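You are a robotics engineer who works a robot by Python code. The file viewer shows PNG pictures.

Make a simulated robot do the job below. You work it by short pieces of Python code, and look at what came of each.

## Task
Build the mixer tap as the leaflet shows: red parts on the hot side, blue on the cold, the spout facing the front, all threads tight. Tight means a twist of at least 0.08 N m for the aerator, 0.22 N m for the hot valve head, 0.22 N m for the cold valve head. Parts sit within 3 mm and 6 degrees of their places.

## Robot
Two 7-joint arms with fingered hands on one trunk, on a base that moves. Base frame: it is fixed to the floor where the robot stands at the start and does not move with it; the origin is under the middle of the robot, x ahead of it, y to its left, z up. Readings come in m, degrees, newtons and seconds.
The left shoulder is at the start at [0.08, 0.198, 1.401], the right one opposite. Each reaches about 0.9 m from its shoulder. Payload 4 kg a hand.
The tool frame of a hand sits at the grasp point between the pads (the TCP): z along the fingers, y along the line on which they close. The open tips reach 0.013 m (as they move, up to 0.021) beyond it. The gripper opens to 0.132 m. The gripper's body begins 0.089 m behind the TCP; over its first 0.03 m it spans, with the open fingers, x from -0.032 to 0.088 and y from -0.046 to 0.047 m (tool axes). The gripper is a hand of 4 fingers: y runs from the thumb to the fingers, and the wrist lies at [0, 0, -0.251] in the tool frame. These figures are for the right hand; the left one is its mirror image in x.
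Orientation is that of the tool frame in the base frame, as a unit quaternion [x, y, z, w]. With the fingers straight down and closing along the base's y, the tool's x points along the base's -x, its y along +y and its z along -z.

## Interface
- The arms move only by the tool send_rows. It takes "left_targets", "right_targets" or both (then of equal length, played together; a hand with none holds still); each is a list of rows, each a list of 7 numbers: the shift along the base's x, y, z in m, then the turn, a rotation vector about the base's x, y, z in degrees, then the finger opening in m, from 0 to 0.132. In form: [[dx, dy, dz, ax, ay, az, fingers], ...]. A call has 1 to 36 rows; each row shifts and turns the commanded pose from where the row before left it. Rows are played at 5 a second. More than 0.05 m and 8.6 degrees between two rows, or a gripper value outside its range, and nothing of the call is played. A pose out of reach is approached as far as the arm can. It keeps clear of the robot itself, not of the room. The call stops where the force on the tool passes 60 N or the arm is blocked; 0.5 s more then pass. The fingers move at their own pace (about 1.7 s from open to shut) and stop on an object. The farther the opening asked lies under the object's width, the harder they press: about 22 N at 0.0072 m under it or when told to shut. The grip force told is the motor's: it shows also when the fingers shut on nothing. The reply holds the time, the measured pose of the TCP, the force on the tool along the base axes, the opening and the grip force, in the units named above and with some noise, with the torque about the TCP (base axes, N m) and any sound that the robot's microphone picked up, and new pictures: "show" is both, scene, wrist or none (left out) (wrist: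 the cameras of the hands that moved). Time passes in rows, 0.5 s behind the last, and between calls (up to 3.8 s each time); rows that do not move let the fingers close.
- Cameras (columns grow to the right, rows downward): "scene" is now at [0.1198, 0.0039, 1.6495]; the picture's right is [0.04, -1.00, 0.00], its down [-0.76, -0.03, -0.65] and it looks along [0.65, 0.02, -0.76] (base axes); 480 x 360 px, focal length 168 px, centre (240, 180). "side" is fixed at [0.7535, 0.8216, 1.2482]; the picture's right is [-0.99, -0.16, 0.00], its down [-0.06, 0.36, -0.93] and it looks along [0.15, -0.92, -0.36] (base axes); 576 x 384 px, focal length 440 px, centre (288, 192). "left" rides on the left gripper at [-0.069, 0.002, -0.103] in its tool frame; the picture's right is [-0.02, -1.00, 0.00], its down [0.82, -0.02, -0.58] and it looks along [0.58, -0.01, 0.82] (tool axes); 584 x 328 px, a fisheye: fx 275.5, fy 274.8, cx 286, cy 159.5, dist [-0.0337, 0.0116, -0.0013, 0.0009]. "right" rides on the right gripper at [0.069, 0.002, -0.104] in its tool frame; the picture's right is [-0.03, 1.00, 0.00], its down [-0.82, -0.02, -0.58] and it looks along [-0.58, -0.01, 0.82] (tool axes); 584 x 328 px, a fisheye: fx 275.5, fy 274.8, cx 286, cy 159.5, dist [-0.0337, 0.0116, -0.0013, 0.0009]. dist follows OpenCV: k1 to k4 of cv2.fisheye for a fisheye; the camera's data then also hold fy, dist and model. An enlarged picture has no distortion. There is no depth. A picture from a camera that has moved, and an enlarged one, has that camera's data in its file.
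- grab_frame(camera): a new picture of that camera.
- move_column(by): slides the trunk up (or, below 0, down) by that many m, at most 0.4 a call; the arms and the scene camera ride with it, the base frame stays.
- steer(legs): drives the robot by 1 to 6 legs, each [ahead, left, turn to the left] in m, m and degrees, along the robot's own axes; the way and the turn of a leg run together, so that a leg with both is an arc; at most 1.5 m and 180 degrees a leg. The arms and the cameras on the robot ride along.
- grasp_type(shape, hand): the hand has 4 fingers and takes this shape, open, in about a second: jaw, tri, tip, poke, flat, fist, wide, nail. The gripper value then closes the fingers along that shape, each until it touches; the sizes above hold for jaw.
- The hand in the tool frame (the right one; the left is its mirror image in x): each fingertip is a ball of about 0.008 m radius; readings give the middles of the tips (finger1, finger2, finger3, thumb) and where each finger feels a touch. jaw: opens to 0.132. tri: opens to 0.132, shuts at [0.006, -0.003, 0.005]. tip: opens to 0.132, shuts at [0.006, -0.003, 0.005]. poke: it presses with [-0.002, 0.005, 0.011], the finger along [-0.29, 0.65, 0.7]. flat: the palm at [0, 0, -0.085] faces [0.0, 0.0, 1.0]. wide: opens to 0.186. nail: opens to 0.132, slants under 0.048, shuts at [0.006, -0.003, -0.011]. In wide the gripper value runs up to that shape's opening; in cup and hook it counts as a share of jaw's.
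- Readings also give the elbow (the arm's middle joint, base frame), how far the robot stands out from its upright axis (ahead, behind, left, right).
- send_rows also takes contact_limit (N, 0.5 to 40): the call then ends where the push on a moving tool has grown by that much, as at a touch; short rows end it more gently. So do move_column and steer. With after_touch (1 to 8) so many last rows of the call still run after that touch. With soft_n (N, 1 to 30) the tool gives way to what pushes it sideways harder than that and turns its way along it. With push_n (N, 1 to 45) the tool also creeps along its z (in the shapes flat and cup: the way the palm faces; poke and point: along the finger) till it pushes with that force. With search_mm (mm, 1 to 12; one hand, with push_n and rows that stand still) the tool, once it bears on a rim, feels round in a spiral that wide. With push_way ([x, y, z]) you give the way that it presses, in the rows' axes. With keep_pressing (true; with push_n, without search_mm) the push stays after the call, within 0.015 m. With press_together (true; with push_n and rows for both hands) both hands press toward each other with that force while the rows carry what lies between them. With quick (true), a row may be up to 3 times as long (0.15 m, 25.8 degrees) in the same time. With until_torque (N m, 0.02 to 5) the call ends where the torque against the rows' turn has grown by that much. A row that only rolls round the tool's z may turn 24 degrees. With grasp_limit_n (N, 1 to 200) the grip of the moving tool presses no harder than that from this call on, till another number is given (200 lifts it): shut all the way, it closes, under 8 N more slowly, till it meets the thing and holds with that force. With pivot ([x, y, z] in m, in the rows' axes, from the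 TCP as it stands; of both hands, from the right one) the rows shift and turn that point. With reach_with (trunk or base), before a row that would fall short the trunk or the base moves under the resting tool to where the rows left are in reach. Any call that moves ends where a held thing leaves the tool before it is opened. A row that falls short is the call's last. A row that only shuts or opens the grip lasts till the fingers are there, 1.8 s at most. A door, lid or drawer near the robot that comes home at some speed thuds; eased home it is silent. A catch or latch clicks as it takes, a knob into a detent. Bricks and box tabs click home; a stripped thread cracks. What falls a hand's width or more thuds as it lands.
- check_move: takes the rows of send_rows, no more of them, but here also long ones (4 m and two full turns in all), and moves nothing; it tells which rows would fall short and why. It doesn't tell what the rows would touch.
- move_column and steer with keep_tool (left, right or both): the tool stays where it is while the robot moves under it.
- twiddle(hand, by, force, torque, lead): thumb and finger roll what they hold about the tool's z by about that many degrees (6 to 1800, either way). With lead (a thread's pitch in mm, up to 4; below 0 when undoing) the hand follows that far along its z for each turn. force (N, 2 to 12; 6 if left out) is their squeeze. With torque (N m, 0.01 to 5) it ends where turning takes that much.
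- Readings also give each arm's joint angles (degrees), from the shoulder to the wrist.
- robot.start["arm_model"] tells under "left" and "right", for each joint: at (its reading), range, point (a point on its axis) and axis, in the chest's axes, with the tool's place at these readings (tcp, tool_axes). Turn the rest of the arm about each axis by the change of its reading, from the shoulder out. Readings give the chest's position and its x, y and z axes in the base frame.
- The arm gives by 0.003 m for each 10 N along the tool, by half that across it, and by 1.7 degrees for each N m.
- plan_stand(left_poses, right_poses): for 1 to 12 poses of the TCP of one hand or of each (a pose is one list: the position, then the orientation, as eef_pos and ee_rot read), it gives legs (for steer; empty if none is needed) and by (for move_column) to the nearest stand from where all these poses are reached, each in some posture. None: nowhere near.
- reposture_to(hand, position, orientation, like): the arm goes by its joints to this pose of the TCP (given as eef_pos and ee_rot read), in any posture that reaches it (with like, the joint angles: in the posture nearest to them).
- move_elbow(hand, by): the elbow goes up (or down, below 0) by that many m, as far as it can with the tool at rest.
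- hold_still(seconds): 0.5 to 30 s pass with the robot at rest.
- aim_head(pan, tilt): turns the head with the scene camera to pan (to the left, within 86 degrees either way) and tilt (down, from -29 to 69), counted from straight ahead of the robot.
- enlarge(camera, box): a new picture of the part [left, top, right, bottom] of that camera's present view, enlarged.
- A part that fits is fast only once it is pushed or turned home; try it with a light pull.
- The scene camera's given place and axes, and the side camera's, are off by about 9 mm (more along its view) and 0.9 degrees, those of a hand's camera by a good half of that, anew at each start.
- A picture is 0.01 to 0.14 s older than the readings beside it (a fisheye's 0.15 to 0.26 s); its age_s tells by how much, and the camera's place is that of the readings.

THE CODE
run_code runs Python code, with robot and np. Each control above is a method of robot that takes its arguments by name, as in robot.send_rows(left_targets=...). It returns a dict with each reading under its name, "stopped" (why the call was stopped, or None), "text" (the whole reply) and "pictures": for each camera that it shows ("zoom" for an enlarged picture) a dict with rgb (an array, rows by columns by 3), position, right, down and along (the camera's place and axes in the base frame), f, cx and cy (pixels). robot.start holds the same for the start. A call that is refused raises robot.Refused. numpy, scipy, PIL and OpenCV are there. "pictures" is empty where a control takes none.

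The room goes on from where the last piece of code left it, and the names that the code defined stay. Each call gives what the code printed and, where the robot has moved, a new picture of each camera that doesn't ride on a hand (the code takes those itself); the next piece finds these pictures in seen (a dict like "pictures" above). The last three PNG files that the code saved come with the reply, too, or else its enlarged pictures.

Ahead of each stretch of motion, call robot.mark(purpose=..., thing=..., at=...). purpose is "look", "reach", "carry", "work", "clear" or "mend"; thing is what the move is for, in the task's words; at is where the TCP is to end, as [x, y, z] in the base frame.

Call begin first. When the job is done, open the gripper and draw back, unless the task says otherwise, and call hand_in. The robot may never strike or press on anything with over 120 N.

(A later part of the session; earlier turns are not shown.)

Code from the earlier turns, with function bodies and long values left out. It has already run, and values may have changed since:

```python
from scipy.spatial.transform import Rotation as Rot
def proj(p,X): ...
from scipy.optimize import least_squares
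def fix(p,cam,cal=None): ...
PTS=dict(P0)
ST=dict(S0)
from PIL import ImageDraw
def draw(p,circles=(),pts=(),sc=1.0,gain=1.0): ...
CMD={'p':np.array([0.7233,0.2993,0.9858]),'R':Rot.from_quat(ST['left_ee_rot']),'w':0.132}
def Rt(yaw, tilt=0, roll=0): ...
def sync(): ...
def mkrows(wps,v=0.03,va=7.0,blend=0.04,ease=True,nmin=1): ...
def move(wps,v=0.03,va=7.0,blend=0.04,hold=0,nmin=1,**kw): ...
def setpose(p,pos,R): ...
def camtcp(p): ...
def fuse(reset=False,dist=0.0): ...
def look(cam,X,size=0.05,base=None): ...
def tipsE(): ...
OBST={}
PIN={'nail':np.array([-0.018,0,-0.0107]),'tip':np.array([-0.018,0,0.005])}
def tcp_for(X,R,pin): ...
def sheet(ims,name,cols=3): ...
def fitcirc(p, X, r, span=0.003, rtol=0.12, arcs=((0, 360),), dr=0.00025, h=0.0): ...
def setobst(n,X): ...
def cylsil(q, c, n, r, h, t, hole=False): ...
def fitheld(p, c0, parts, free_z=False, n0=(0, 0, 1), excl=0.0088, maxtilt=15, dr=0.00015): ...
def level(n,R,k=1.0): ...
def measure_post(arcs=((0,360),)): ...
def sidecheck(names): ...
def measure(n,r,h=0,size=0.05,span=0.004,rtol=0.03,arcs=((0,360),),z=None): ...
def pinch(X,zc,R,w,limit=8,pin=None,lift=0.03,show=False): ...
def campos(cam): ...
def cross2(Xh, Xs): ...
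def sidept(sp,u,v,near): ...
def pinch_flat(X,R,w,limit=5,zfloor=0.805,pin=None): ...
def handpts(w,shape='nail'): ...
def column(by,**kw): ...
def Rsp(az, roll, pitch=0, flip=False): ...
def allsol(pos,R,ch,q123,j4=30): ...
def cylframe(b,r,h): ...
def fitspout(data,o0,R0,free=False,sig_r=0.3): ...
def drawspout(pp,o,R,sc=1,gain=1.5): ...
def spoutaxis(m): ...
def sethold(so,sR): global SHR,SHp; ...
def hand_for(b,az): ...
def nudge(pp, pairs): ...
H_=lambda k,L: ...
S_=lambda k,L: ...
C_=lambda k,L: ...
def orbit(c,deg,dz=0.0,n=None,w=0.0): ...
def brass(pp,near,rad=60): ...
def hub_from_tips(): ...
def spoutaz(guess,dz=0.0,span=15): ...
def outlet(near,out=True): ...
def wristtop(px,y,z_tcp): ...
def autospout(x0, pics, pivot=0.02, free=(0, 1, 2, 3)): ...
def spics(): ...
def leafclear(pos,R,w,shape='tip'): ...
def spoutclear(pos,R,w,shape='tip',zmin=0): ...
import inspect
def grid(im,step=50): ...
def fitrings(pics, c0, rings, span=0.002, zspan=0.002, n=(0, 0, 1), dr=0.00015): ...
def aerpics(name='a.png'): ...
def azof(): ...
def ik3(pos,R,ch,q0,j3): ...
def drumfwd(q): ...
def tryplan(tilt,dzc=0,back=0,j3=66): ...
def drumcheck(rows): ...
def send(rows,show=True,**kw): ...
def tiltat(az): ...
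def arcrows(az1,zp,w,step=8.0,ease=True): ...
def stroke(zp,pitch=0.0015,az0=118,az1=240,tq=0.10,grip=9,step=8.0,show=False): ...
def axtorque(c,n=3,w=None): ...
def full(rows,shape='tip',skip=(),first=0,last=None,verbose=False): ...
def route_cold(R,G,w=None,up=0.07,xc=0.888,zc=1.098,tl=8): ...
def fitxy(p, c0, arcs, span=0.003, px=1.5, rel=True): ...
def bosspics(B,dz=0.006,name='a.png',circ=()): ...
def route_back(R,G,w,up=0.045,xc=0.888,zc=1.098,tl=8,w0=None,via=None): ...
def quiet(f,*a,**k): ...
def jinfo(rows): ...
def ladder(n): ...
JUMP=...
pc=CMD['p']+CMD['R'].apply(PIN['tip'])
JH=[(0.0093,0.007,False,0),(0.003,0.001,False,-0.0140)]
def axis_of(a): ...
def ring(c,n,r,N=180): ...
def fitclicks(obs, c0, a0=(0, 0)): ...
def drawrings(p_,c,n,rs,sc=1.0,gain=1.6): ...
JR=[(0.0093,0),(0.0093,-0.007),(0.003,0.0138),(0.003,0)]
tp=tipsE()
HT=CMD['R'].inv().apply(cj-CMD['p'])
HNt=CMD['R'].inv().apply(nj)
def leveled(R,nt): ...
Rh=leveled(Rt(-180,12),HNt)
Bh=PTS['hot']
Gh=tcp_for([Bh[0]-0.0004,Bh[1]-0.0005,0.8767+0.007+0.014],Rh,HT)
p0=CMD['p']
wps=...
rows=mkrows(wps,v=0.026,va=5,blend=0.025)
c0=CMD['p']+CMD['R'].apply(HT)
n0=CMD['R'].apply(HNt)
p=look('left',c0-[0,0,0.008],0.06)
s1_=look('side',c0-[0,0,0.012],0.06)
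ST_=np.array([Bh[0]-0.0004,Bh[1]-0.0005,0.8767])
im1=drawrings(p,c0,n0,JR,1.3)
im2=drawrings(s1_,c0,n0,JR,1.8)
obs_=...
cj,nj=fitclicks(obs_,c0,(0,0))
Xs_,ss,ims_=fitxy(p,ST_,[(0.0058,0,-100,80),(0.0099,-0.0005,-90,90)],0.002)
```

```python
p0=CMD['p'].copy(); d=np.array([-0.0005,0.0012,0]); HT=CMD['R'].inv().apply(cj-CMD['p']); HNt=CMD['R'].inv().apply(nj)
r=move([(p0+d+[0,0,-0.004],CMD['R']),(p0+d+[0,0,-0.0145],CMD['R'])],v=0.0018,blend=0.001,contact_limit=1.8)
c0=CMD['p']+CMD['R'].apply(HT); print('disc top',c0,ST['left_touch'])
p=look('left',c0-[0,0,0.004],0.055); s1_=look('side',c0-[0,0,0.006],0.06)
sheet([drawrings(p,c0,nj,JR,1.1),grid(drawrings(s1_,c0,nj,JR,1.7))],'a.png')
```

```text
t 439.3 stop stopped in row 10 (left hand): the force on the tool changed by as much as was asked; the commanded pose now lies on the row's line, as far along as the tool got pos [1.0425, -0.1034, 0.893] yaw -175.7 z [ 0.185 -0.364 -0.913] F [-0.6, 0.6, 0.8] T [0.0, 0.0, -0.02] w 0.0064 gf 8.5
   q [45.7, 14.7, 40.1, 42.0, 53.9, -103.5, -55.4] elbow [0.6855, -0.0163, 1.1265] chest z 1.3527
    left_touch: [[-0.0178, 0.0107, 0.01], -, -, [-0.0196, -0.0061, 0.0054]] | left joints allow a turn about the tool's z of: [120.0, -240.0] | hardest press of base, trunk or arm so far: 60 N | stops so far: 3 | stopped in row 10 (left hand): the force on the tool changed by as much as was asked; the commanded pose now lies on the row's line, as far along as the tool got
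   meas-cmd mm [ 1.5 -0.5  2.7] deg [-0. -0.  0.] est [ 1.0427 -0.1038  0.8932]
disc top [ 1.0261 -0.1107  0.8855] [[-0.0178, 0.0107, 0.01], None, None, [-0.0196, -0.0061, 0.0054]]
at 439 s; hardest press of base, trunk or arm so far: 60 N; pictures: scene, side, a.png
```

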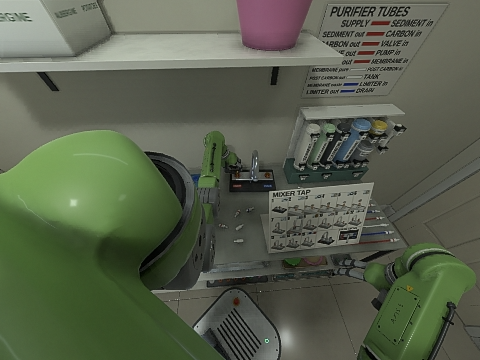

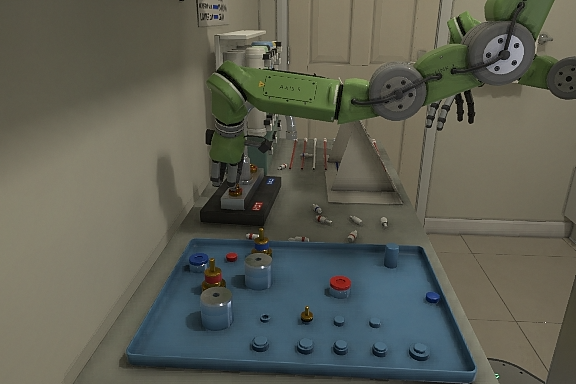

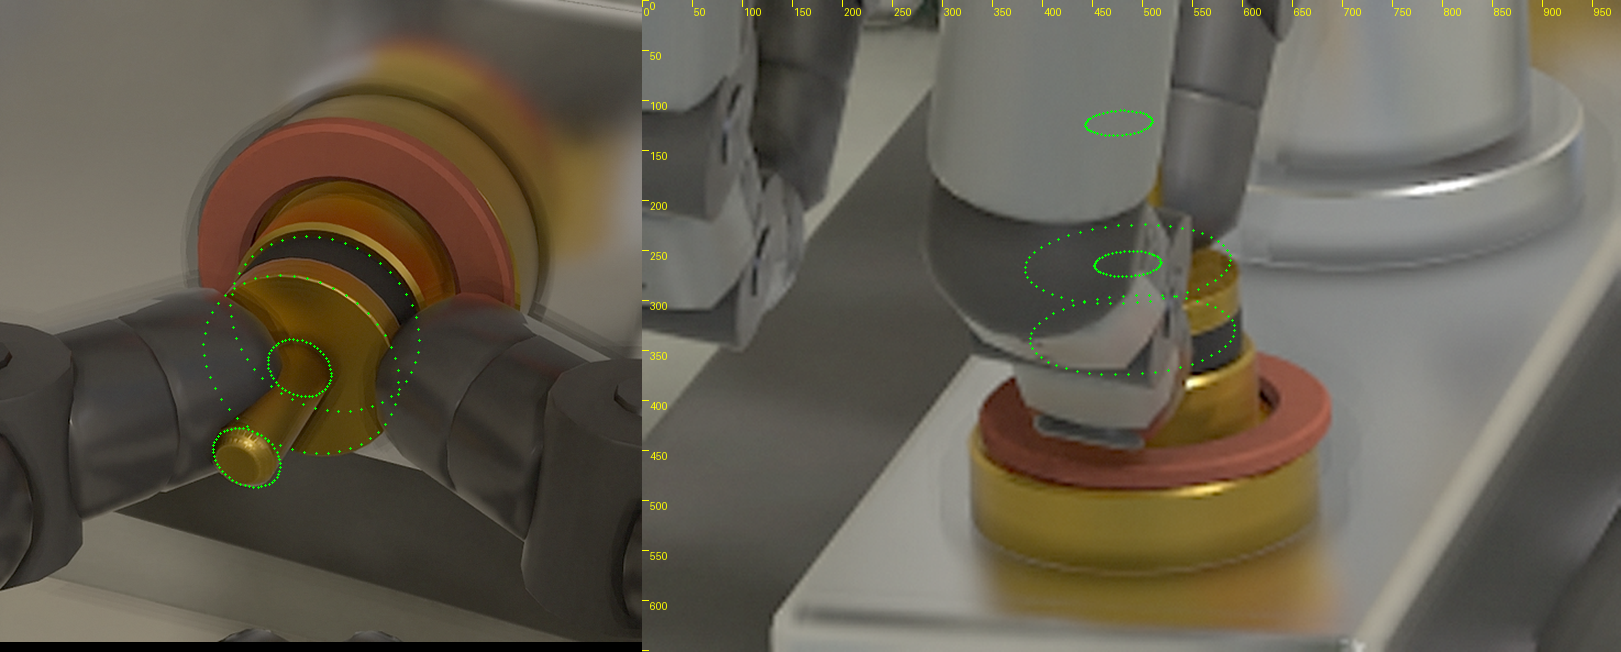

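```python
robot.mark(purpose='clear',thing='jumper (hot side)',at=[float(x) for x in CMD['p']+[0,0,0.03]])
r=send([[0,0,0,0,0,0,0.030]])
cj0=np.array([1.025,-0.111,0.8837])
p=look('left',cj0-[0,0,0.004],0.055); s1_=look('side',cj0-[0,0,0.004],0.06)
sheet([drawrings(p,cj0,np.array([0,0,1.]),JR,1.1),grid(drawrings(s1_,cj0,np.array([0,0,1.]),JR,1.7))],'a.png')
Rj=Rt(-178,13); Xj=PTS['jumpB']; Gj=tcp_for([Xj[0],Xj[1],0.816],Rj,PIN['tip'])
OBST['tap_hot']=[(1.0257,-0.111,0.016,0.871),(1.025,-0.111,0.01,0.884),(1.025,-0.111,0.003,0.8985)]
p0=CMD['p']
rows=mkrows([(p0+[-0.004,0.006,0.04],CMD['R']),(p0+[-0.04,0.07,0.045],leveled(Rt(-178,12),HNt)),(Gj+[0.03,-0.05,0.095],Rj,0.028),(Gj+[0,0,0.04],Rj,0.028)],v=0.034,va=6,blend=0.025); full(rows,verbose=True);
```

```text
t 440.7 stop None pos [1.0427, -0.1035, 0.8927] yaw -175.7 z [ 0.185 -0.364 -0.913] F [0.0, -0.8, 0.0] T [0.01, 0.0, 0.0] w 0.0331 gf 0.0
   q [45.7, 14.7, 40.1, 42.0, 53.9, -103.4, -55.5] elbow [0.6833, -0.0169, 1.1226] chest z 1.3527
    left_mean force: [-0.28, -0.06, 0.55] | left joints allow a turn about the tool's z of: [120.0, -240.0] | hardest press of base, trunk or arm so far: 60 N | stops so far: 3
   meas-cmd mm [ 0.1 -0.1 -0.3] deg [ 0. -0. -0.] est [ 1.0428 -0.1039  0.8931]
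0 [ 1.042 -0.102  0.906] [  7  44 234 137 178 230 136 160 301 551] [  46   14   42   43   55 -106  -54] tap_hot
1 [ 1.036 -0.093  0.927] [ 22  54 232 152 185 209 131 154 297 538] [  47   12   46   44   58 -111  -51] tap_hot
2 [ 1.023 -0.069  0.935] [ 35  78 236 171 195 199 122 141 284 521] [  49    7   50   47   59 -114  -50] tap_hot
3 [ 1.007 -0.041  0.937] [ 56 105 247 193 208 196 113 128 269 505] [  52    3   53   50   60 -118  -50] tap_hot
4 [ 0.99  -0.013  0.936] [ 79 134 260 212 219 194 106 116 256 491] [  55   -1   56   53   60 -120  -51] tap_hot
5 [0.973 0.015 0.934] [ 63 157 274 229 229 193 101 106 242 478] [  58   -5   58   55   60 -122  -53] headB
6 [0.957 0.043 0.932] [ 45 179 291 247 239 193  97  97 230 466] [  60   -8   59   58   59 -124  -55] headB
7 [0.94 0.07 0.93] [ 42 204 306 264 248 194  94  90 218 455] [  63  -11   60   61   58 -126  -57] headB
8 [0.923 0.098 0.928] [ 48 231 322 281 256 197  93  84 207 446] [  67  -13   60   64   57 -127  -61] headB
9 [0.906 0.126 0.926] [ 54 258 340 297 264 201  93  80 197 438] [  70  -15   60   66   56 -127  -64] shroudB
10 [0.889 0.154 0.924] [ 55 284 360 313 271 207  95  78 189 431] [  73  -16   59   69   55 -127  -68] shroudB
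11 [0.873 0.182 0.922] [ 59 311 381 328 276 214  97  78 181 426] [  77  -17   58   71   53 -127  -73] shroudB
12 [0.857 0.207 0.913] [ 54 336 402 340 279 228 100  79 175 427] [  80  -17   56   73   51 -125  -78] shroudB
13 [0.845 0.228 0.893] [ 45 361 420 351 283 252 103  84 172 438] [  84  -16   52   72   50 -121  -84] jumpB
14 [0.834 0.246 0.874] [ 26 381 436 357 286 273 106  89 170 450] [  87  -15   49   71   48 -118  -89] jumpB
15 [0.829 0.254 0.865] [ 22 392 444 359 288 284 107  91 170 456] [  89  -14   47   71   47 -116  -91] jumpB
rows 16 | hand: obst 7 (tap_hot,0) spout 44 leaf 232 | arm: spout 137 leaf 178 shelf 193 | trunk: back 93 drum 78 elbow 170 | reach 551 | q [  89  -14   47   71   47 -116  -91]
at 441 s; hardest press of base, trunk or arm so far: 60 N; pictures: scene, side, a.png
```

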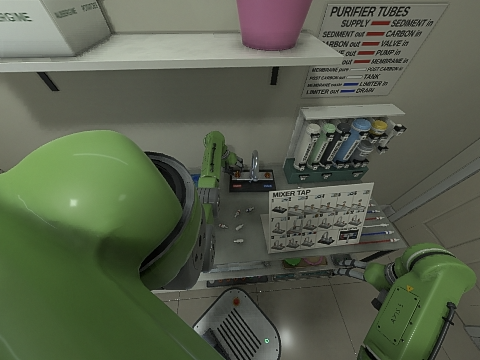

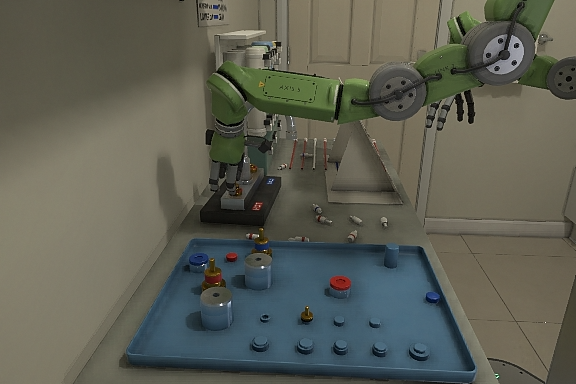

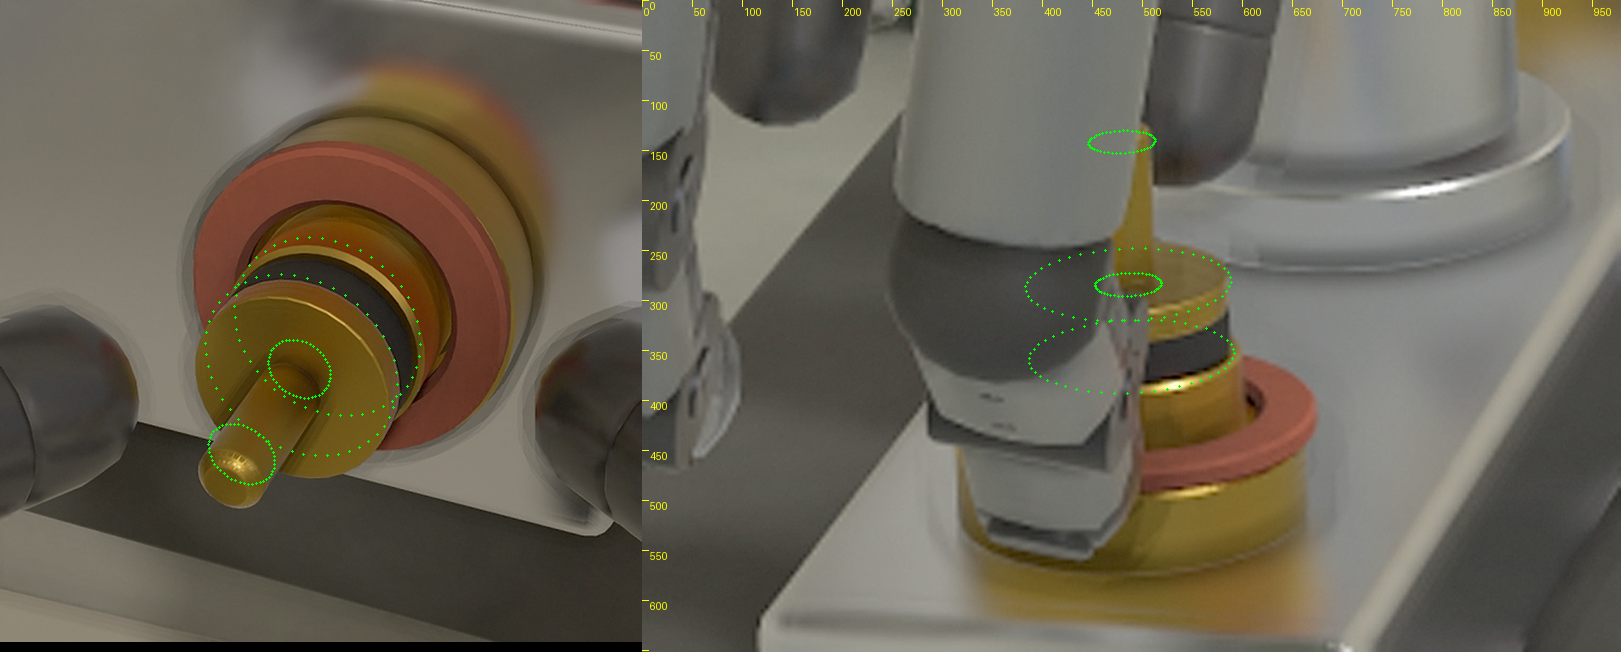

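```python
rows=mkrows([(p0+[0,0,0.045],CMD['R']),(p0+[-0.04,0.07,0.05],leveled(Rt(-178,12),HNt)),(Gj+[0.03,-0.05,0.095],Rj,0.028),(Gj+[0,0,0.04],Rj,0.028)],v=0.032,va=6,blend=0.018); full(rows)
robot.mark(purpose='reach',thing='jumper',at=[float(x) for x in Gj])
r=send(rows)
p=look('left',Xj,0.05); X,s,im=fitxy(p,Xj,JUMP); print(X,X-Xj,s)
s1_=look('side',cj0,0.06); s2_=look('side',Xj+[0,0,0.012],0.09)
sheet([im,drawrings(s1_,cj0,np.array([0,0,1.]),JR,1.1),draw(s2_,[(X,0.0093)],list(tipsE()),1.1,1.5)],'a.png',3)
```

```text
rows 17 | hand: obst 8 (tap_hot,0) spout 42 leaf 229 | arm: spout 135 leaf 177 shelf 189 | trunk: back 93 drum 78 elbow 170 | reach 552 | q [  89  -14   47   71   47 -116  -91]
t 444.5 stop None pos [0.8267, 0.2553, 0.8641] yaw -178.4 z [ 0.222  0.005 -0.975] F [0.3, 0.1, 0.0] T [0.02, 0.0, 0.0] w 0.0274 gf 0.1
   q [88.8, -13.5, 49.2, 67.7, 46.9, -114.9, -92.6] elbow [0.5472, 0.0443, 1.0777] chest z 1.3536
    left joints allow a turn about the tool's z of: [80.0, -280.0] | hardest press of base, trunk or arm so far: 60 N | stops so far: 3
   meas-cmd mm [-2.3  1.7 -0.5] deg [-0.1  0.1 -0.3] est [0.8276 0.255  0.8645]
[0.8097 0.2549 0.818 ] [-0.0032  0.0017  0.    ] 5.817879003221648
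at 445 s; hardest press of base, trunk or arm so far: 60 N; pictures: scene, side, a.png
```

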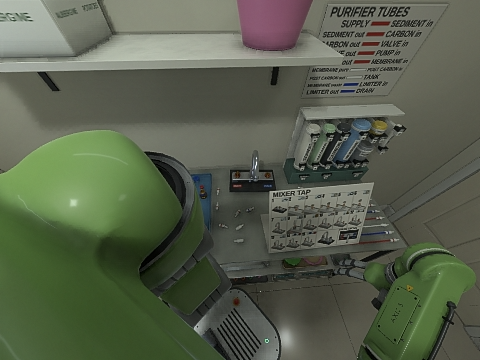

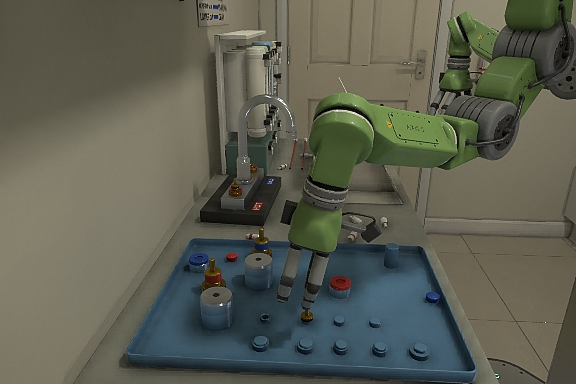

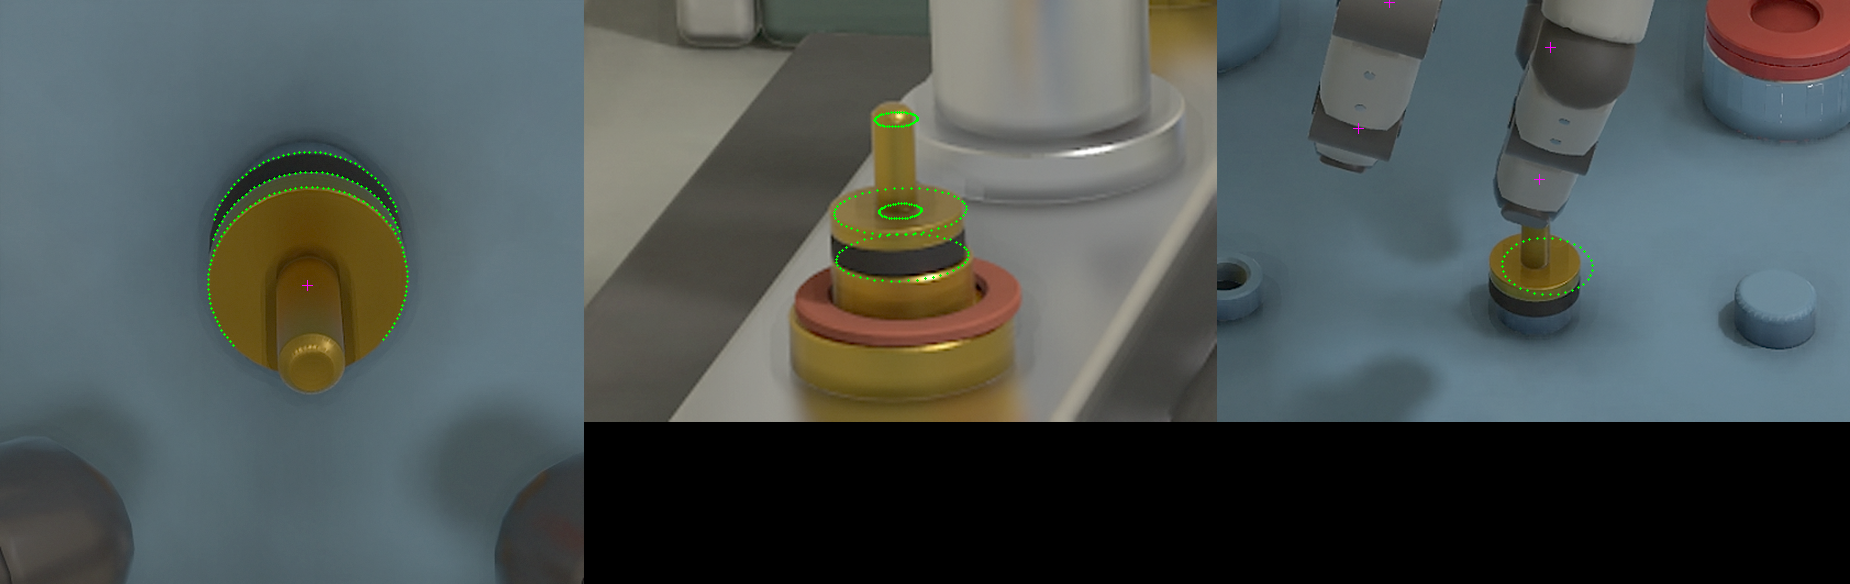

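```python
S=[]
for k in range(6):
    b=robot.grab_frame(camera='left')['pictures']['left']; b['cam']='left'; cp,cR=camtcp(b); S.append(np.r_[(cp-CMD['p'])*1000,np.degrees((cR*CMD['R'].inv()).as_rotvec())])
print(np.round(S,2))
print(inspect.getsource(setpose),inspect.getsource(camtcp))
```

```text
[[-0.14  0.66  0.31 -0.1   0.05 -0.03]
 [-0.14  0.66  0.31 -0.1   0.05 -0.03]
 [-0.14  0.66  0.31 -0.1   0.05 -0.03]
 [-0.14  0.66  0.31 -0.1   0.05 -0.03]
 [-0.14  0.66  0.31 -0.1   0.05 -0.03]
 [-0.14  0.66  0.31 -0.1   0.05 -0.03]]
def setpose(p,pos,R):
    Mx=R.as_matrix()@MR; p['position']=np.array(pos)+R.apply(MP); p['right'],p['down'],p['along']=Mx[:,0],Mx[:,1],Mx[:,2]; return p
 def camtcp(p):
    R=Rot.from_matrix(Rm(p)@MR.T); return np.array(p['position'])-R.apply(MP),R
at 445 s; hardest press of base, trunk or arm so far: 60 N; pictures: none, as the robot has not moved
```

```python
fuse()
p=look('left',Xj,0.05); X,s,im=fitxy(p,Xj,JUMP,0.004); print(X,X-Xj,s,p.get('age_s'))
s2_=look('side',Xj+[0,0,0.025],0.09)
sheet([im,grid(draw(s2_,[(X,0.0093)],list(tipsE()),1.6,1.5))],'a.png',3); print(CMD['p'],ST['left_eef_pos'])
```

```text
[0.8094 0.2551 0.818 ] [-0.0035  0.0019  0.    ] 5.794183430052593 0.211
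[0.8273 0.2552 0.8645] [0.8267, 0.2553, 0.8641]
at 445 s; hardest press of base, trunk or arm so far: 60 N; pictures: a.png
```

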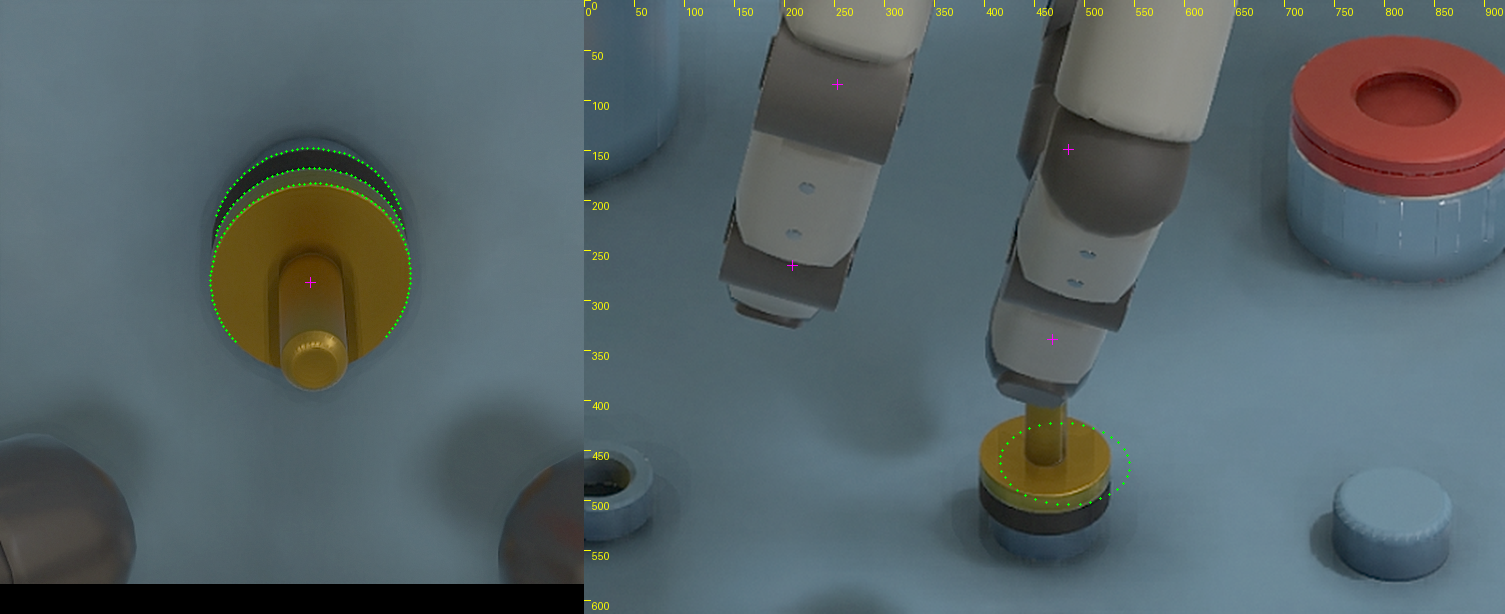

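```python
X=np.array([0.8118,0.2533,0.818])
r=move([(tcp_for([X[0],X[1],0.830],Rj,PIN['tip']),Rj,0.028)],v=0.008,hold=1)
p=look('left',X,0.05); X,s,im=fitxy(p,X,JUMP,0.003); print(X,s)
s2_=look('side',Xj+[0,0,0.01],0.07)
sheet([im,grid(draw(s2_,[(X,0.0093)],list(tipsE()),1.6,1.5))],'a.png',3)
```

```text
t 445.9 stop None pos [0.8286, 0.2534, 0.8378] yaw -178.5 z [ 0.222  0.005 -0.975] F [0.4, -0.2, -0.4] T [0.02, 0.0, 0.02] w 0.0274 gf 0.0
   q [88.4, -12.5, 45.6, 66.8, 44.0, -109.7, -95.5] elbow [0.5458, 0.0423, 1.069] chest z 1.3536
    left joints allow a turn about the tool's z of: [80.0, -280.0] | hardest press of base, trunk or arm so far: 60 N | stops so far: 3
   meas-cmd mm [ 0.7 -0.5 -0.6] deg [-0.1  0.1 -0.3] est [0.8285 0.2537 0.8387]
[0.812  0.2534 0.818 ] 5.924198838361563
at 446 s; hardest press of base, trunk or arm so far: 60 N; pictures: scene, side, a.png
```

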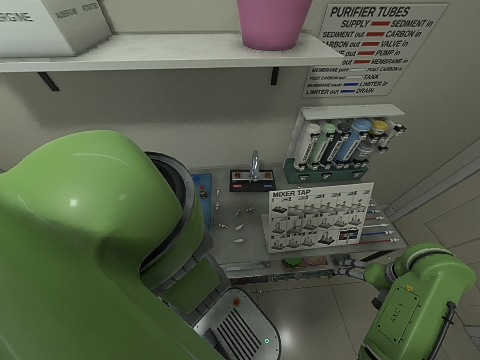

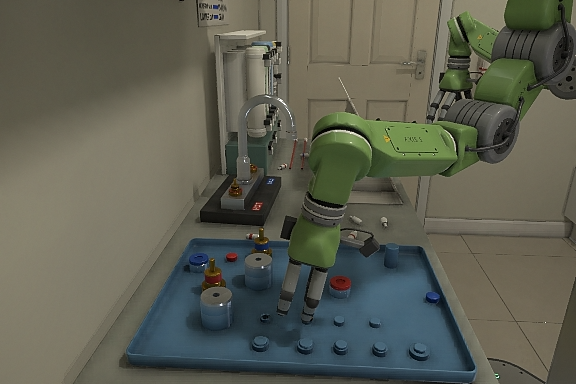

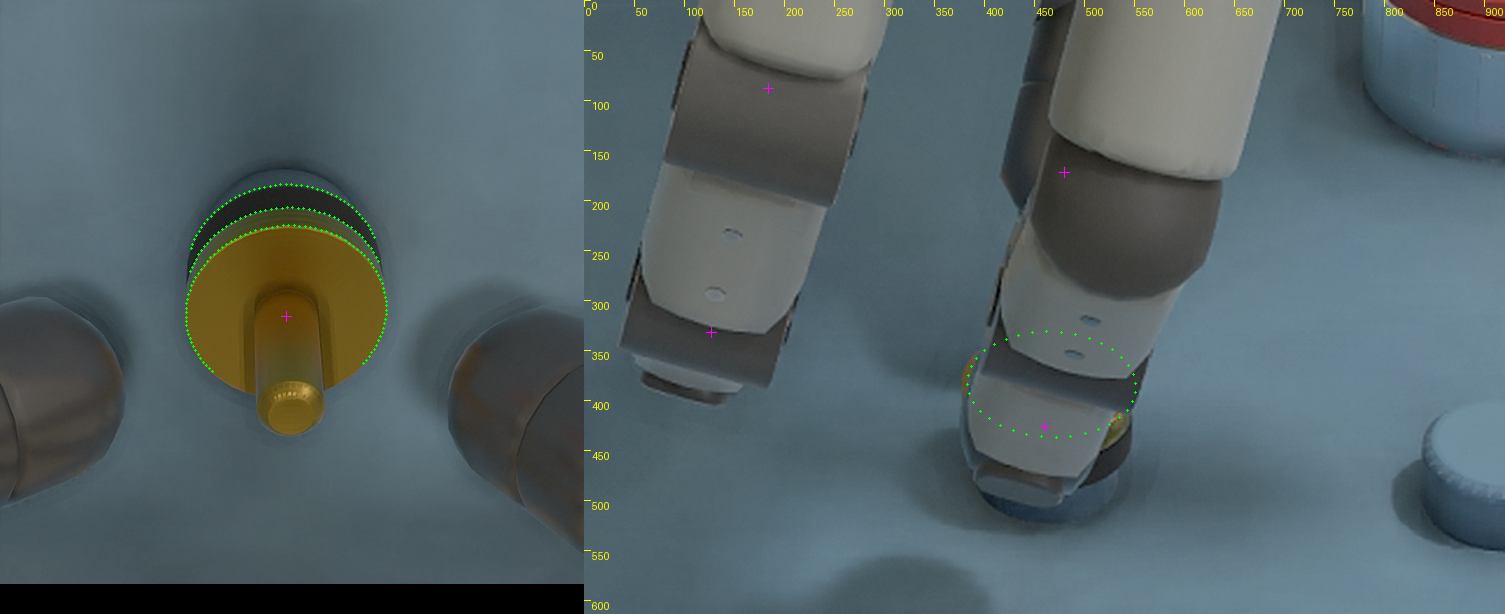

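```python
r=move([(tcp_for([X[0]+0.0002,X[1],0.8140],Rj,PIN['tip']),Rj,0.028)],v=0.004,contact_limit=2)
print('pinch z',(CMD['p']+CMD['R'].apply(PIN['tip']))[2])
r=send([[0,0,0,0,0,0,0.0]]*2,grasp_limit_n=7); print(ST['left_fingertips'])
r=send([[0,0,0.006,0,0,0,0.0],[0,0,0.008,0,0,0,0.0],[0,0,0.002,0,0,0,0.0]],show=False); print(ST['left_touch'],ST['left_fingertips'],ST['left_force'])
pc=CMD['p']+CMD['R'].apply(PIN['tip'])
p=look('left',pc+[0,0,0.004],0.05); cc,nn,im=fitheld(p,pc+[0,0,0.004],JH,maxtilt=8); print(cc,cc-pc)
s1_=look('side',cc,0.06)
sheet([im,grid(drawrings(s1_,cc,nn,JR,1.5))],'a.png')
```

```text
t 447.6 stop None pos [0.828, 0.254, 0.8237] yaw -177.8 z [ 0.228  0.006 -0.974] F [-0.7, 0.3, 0.6] T [0.04, -0.02, -0.02] w 0.0274 gf 0.1
   q [88.4, -12.0, 43.5, 66.2, 42.4, -106.1, -97.1] elbow [0.5472, 0.0399, 1.0641] chest z 1.3535
    left joints allow a turn about the tool's z of: [80.0, -280.0] | hardest press of base, trunk or arm so far: 60 N | stops so far: 3
   meas-cmd mm [-0.2 -0.5  0.5] deg [-0.1 -0.2  0.2] est [0.8285 0.2539 0.8231]
pinch z 0.8141112257010847
t 448.9 stop None pos [0.828, 0.2541, 0.8239] yaw -177.8 z [ 0.228  0.006 -0.974] F [-0.6, 0.4, 0.5] T [0.01, 0.01, 0.03] w 0.0097 gf 5.2
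   q [88.4, -12.0, 43.5, 66.2, 42.4, -106.1, -97.1] elbow [0.5472, 0.0399, 1.0641] chest z 1.3536
    left_mean force: [-0.02, 0.39, 0.08] | left_touch: [[-0.0202, 0.0134, 0.0099], -, -, [-0.0189, -0.0081, 0.0058]] | left joints allow a turn about the tool's z of: [80.0, -280.0] | hardest press of base, trunk or arm so far: 60 N | stops so far: 3
   meas-cmd mm [-0.1 -0.3  0.5] deg [-0.  -0.1  0.1] est [0.8285 0.2538 0.8232]
[[-0.0186, 0.0165, 0.0058], [0.0179, 0.0068, 0.005], [0.0176, -0.0074, 0.006], [-0.0187, -0.0178, 0.0051]]
[[-0.0175, 0.009, 0.0051], None, None, [-0.019, -0.0091, 0.0046]] [[-0.0185, 0.015, 0.0045], [0.0183, 0.0066, 0.0039], [0.0177, -0.0057, 0.0043], [-0.0185, -0.0148, 0.0049]] [0.3, 0.3, 0.1]
held c(tool mm) [-14.55  -0.22   1.7 ] axis tilt [-9.1 -2.3] score 4.3
[0.8147 0.2532 0.8344] [0.0026 0.0003 0.004 ]
at 450 s; hardest press of base, trunk or arm so far: 60 N; pictures: scene, side, a.png
```

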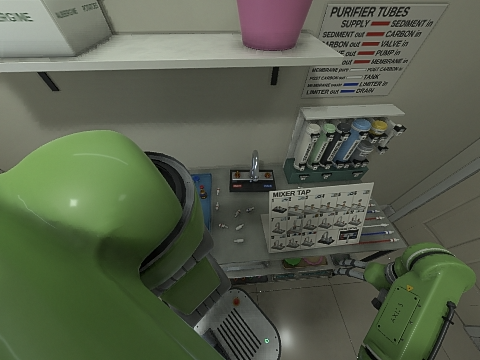

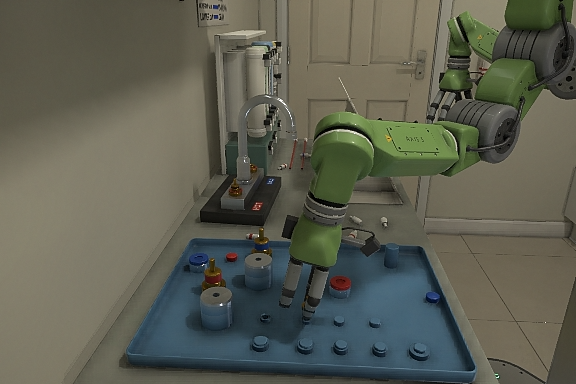

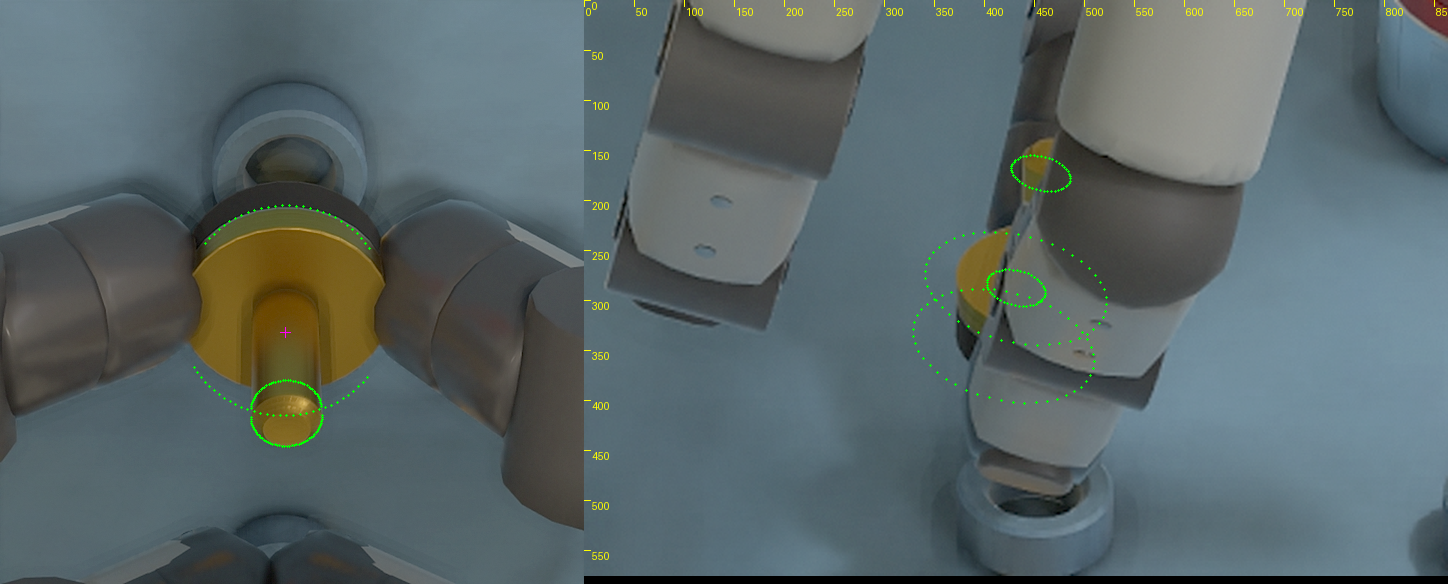

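```python
del OBST['jumpB']; OBST['stubB']=[(0.812,0.2534,0.0075,0.811)]
JUMP2=[(0.0093,0,-65,65),(0.0093,0,115,150),(0.0093,0,210,245),(0.0093,-0.003,-60,60),(0.0093,-0.007,-60,60)]
cj,s,im=fitxy(p,pc+[0,0,0.0035],JUMP2,0.003); print(cj,cj-pc,s)
im=drawrings(p,cj,np.array([0,0,1.]),JR); im2=drawrings(s1_,cj,np.array([0,0,1.]),JR,1.5)
HT=CMD['R'].inv().apply(cj-CMD['p']); HNt=CMD['R'].inv().apply([0,0,1.])
Rc=Rt(-176,13); Bc=PTS['cold']; CS=np.array([1.0285,-0.2798,0.8767]); Gc=tcp_for(CS+[0,0,0.007+0.012],Rc,HT)
p0=CMD['p']; xc,zc,tl=0.882,1.090,15
wps=[(p0+[0.002,-0.002,0.06],CMD['R']),(np.array([0.895,0.06,0.985]),Rt(-180,13)),(np.array([xc+0.003,-0.11,zc]),Rt(-180,tl)),(np.array([xc+0.008,-0.268,zc]),Rt(-178,tl)),(np.array([0.975,-0.29,1.025]),Rt(-177,13)),(Gc+[-0.010,-0.003,0.055],Rc),(Gc,Rc)]
rows=mkrows(wps,v=0.033,va=6,blend=0.03); rows+=[[0,0,0,0,0,0,0.0]]; T=full(rows); jinfo(rows); print(T[:,1].round())
sheet([im,im2],'a.png')
```

```text
[0.8127 0.253  0.8339] [0.0006 0.0001 0.0035] 5.32862308249116
rows 30 | hand: obst 7 (tap_cold,28) spout 21 leaf 85 | arm: spout 42 leaf 39 shelf 68 | trunk: back 32 drum 28 elbow 163 | reach 594 | q [  16   31   31   32   23 -100  -27]
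   jmin [   8  -34   31   32   23 -152  -93] jmax [  88   31   95   74   58 -100    3]
[396. 393. 379. 353. 323. 293. 264. 236. 209. 182. 155. 130. 108.  91.  77.  55.  32.  21.  25.  41.  47.  40.  33.  34.  33.  30.  27.  26.  25.  25.]
at 450 s; hardest press of base, trunk or arm so far: 60 N; pictures: a.png
```

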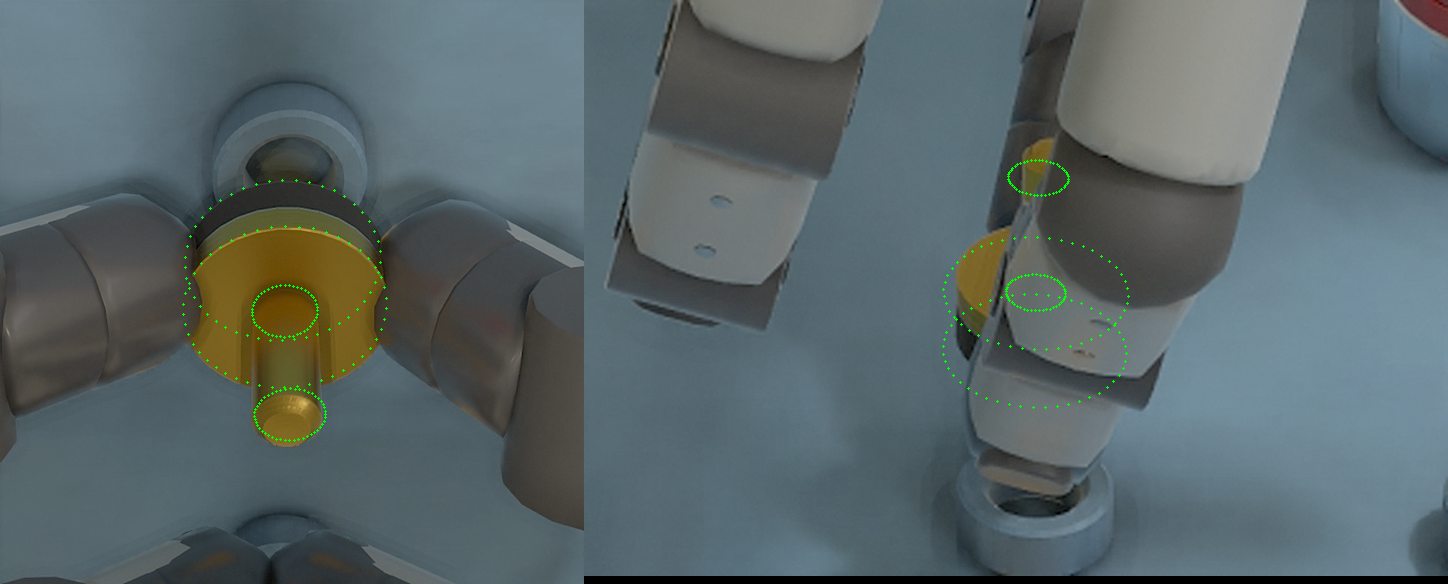

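```python
o=campos('left'); dv=(o-cj)/(o-cj)[2]; cj=cj+dv*0.0014; HT=CMD['R'].inv().apply(cj-CMD['p']); Gc=tcp_for(CS+[0,0,0.007+0.012],Rc,HT)
wps[-2]=(Gc+[-0.010,-0.003,0.055],Rc); wps[-1]=(Gc,Rc)
rows=mkrows(wps,v=0.033,va=6,blend=0.03); rows+=[[0,0,0,0,0,0,0.0]]
robot.mark(purpose='carry',thing='jumper (cold side)',at=[float(x) for x in Gc-[0,0,0.012]])
r=send(rows)
c0=CMD['p']+CMD['R'].apply(HT); up=np.array([0,0,1.])
p=look('left',c0-[0,0,0.008],0.06); s1_=look('side',c0-[0,0,0.010],0.06)
cj,s,im=fitxy(p,c0,JUMP2,0.002); print(cj,cj-c0,s)
SEATN=[(0.0058,0,-60,60),(0.0099,-0.0005,-75,75)]
Xs_,ss,ims_=fitxy(p,CS,SEATN,0.002); print(Xs_,ss,'diff mm',np.round((Xs_-cj)*1000,1))
sheet([drawrings(p,cj,up,JR),ims_,grid(draw(s1_,[(Xs_,0.0099),(cj,0.0093),(cj-up*0.007,0.0093)],[],1.25,1.5))],'a.png')
```

```text
t 456.3 stop None pos [1.0448, -0.2805, 0.8993] yaw -176.1 z [ 0.224  0.022 -0.974] F [-0.6, -1.0, -1.0] T [0.01, -0.01, -0.02] w 0.0098 gf 6.8
   q [17.0, 35.1, 26.9, 30.3, 22.6, -97.7, -27.9] elbow [0.718, -0.1408, 1.1716] chest z 1.3548
    left_touch: [[-0.0184, 0.0096, 0.0053], -, -, [-0.0191, -0.0092, 0.0052]] | left joints allow a turn about the tool's z of: [140.0, -200.0] | hardest press of base, trunk or arm so far: 60 N | stops so far: 3
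   meas-cmd mm [-0.  -2.1 -0.7] deg [ 0.3 -0.   0. ] est [ 1.0454 -0.2803  0.8991]
[ 1.0288 -0.2818  0.8951] [ 0.0003 -0.0003  0.    ] 5.730321604326129
[ 1.0296 -0.2796  0.8767] 7.402016799797102 diff mm [  0.8   2.2 -18.4]
at 456 s; hardest press of base, trunk or arm so far: 60 N; pictures: scene, side, a.png
```

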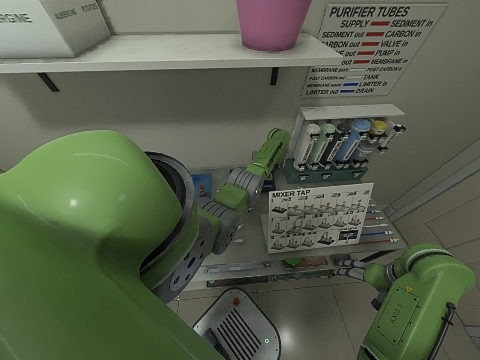

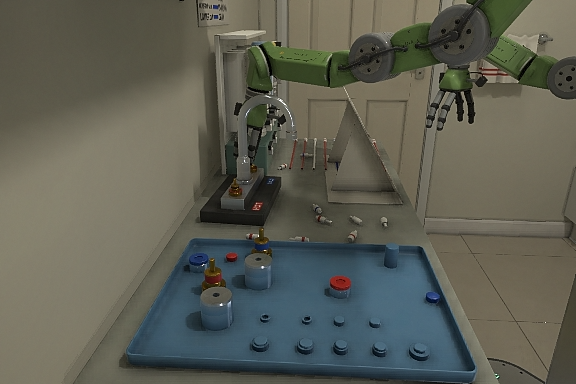

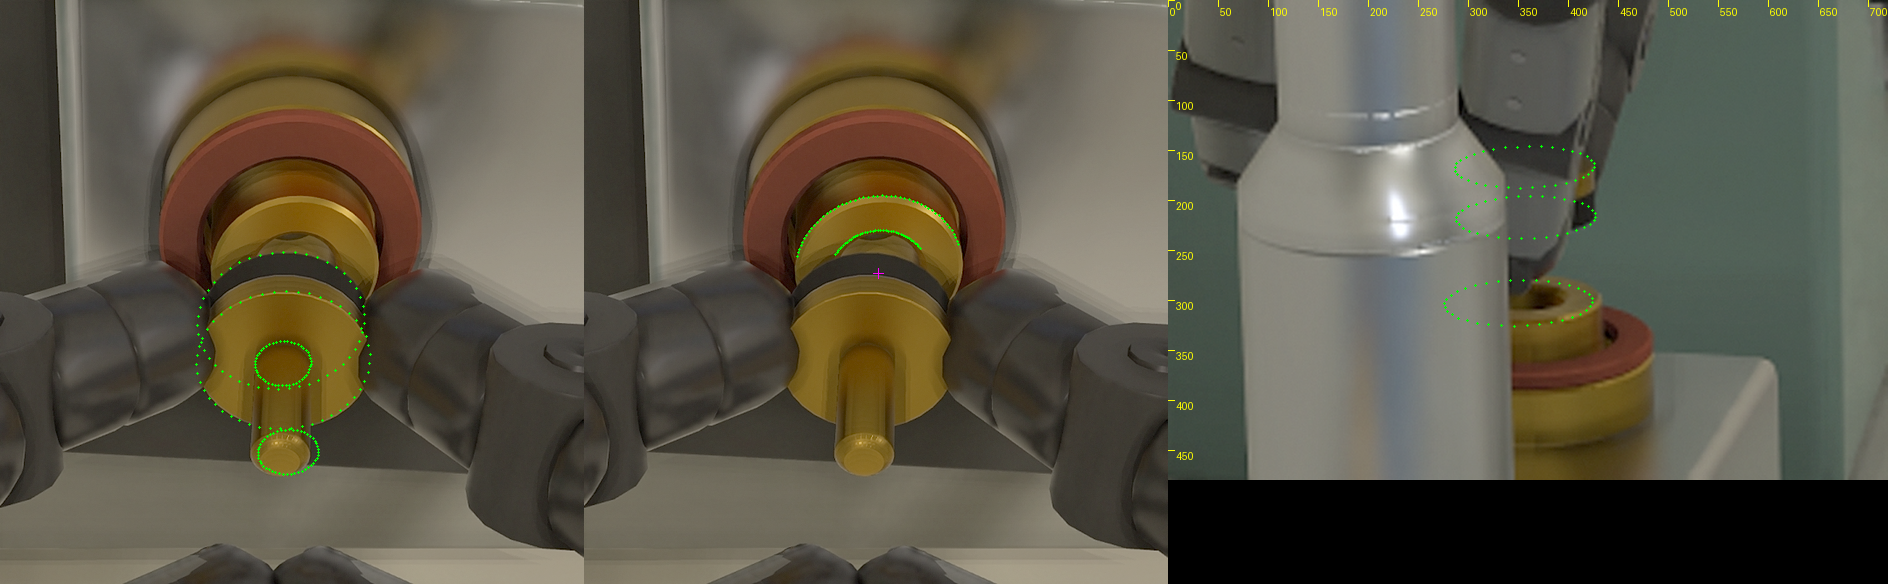

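```python
p0=CMD['p'].copy(); d=np.array([0.0,0.0018,0]); HT=CMD['R'].inv().apply(cj-CMD['p'])
r=move([(p0+d+[0,0,-0.003],CMD['R']),(p0+d+[0,0,-0.0125],CMD['R'])],v=0.0018,blend=0.001,contact_limit=1.8)
c0=CMD['p']+CMD['R'].apply(HT); print('disc top',c0,ST['left_touch'])
p=look('left',c0-[0,0,0.004],0.055); s1_=look('side',c0-[0,0,0.006],0.06)
sheet([drawrings(p,c0,up,JR,1.1),grid(drawrings(s1_,c0,up,JR,1.7))],'a.png')
```

```text
t 458.2 stop stopped in row 7 (left hand): the force on the tool changed by as much as was asked; the commanded pose now lies on the row's line, as far along as the tool got pos [1.0461, -0.2775, 0.8944] yaw -176.1 z [ 0.224  0.022 -0.974] F [0.3, -0.9, 0.4] T [0.01, -0.03, -0.01] w 0.0097 gf 7.1
   q [17.3, 35.1, 26.2, 30.2, 22.1, -96.5, -28.6] elbow [0.7144, -0.1378, 1.1654] chest z 1.3548
    left_touch: [[-0.0177, 0.0099, 0.0062], -, -, [-0.0188, -0.0083, 0.0053]] | left joints allow a turn about the tool's z of: [140.0, -200.0] | hardest press of base, trunk or arm so far: 60 N | stops so far: 3 | stopped in row 7 (left hand): the force on the tool changed by as much as was asked; the commanded pose now lies on the row's line, as far along as the tool got
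   meas-cmd mm [1.  1.2 7.2] deg [ 0.1  0.  -0. ] est [ 1.0464 -0.2773  0.8939]
disc top [ 1.0298 -0.2788  0.8898] [[-0.0177, 0.0099, 0.0062], None, None, [-0.0188, -0.0083, 0.0053]]
at 458 s; hardest press of base, trunk or arm so far: 60 N; pictures: scene, side, a.png
```

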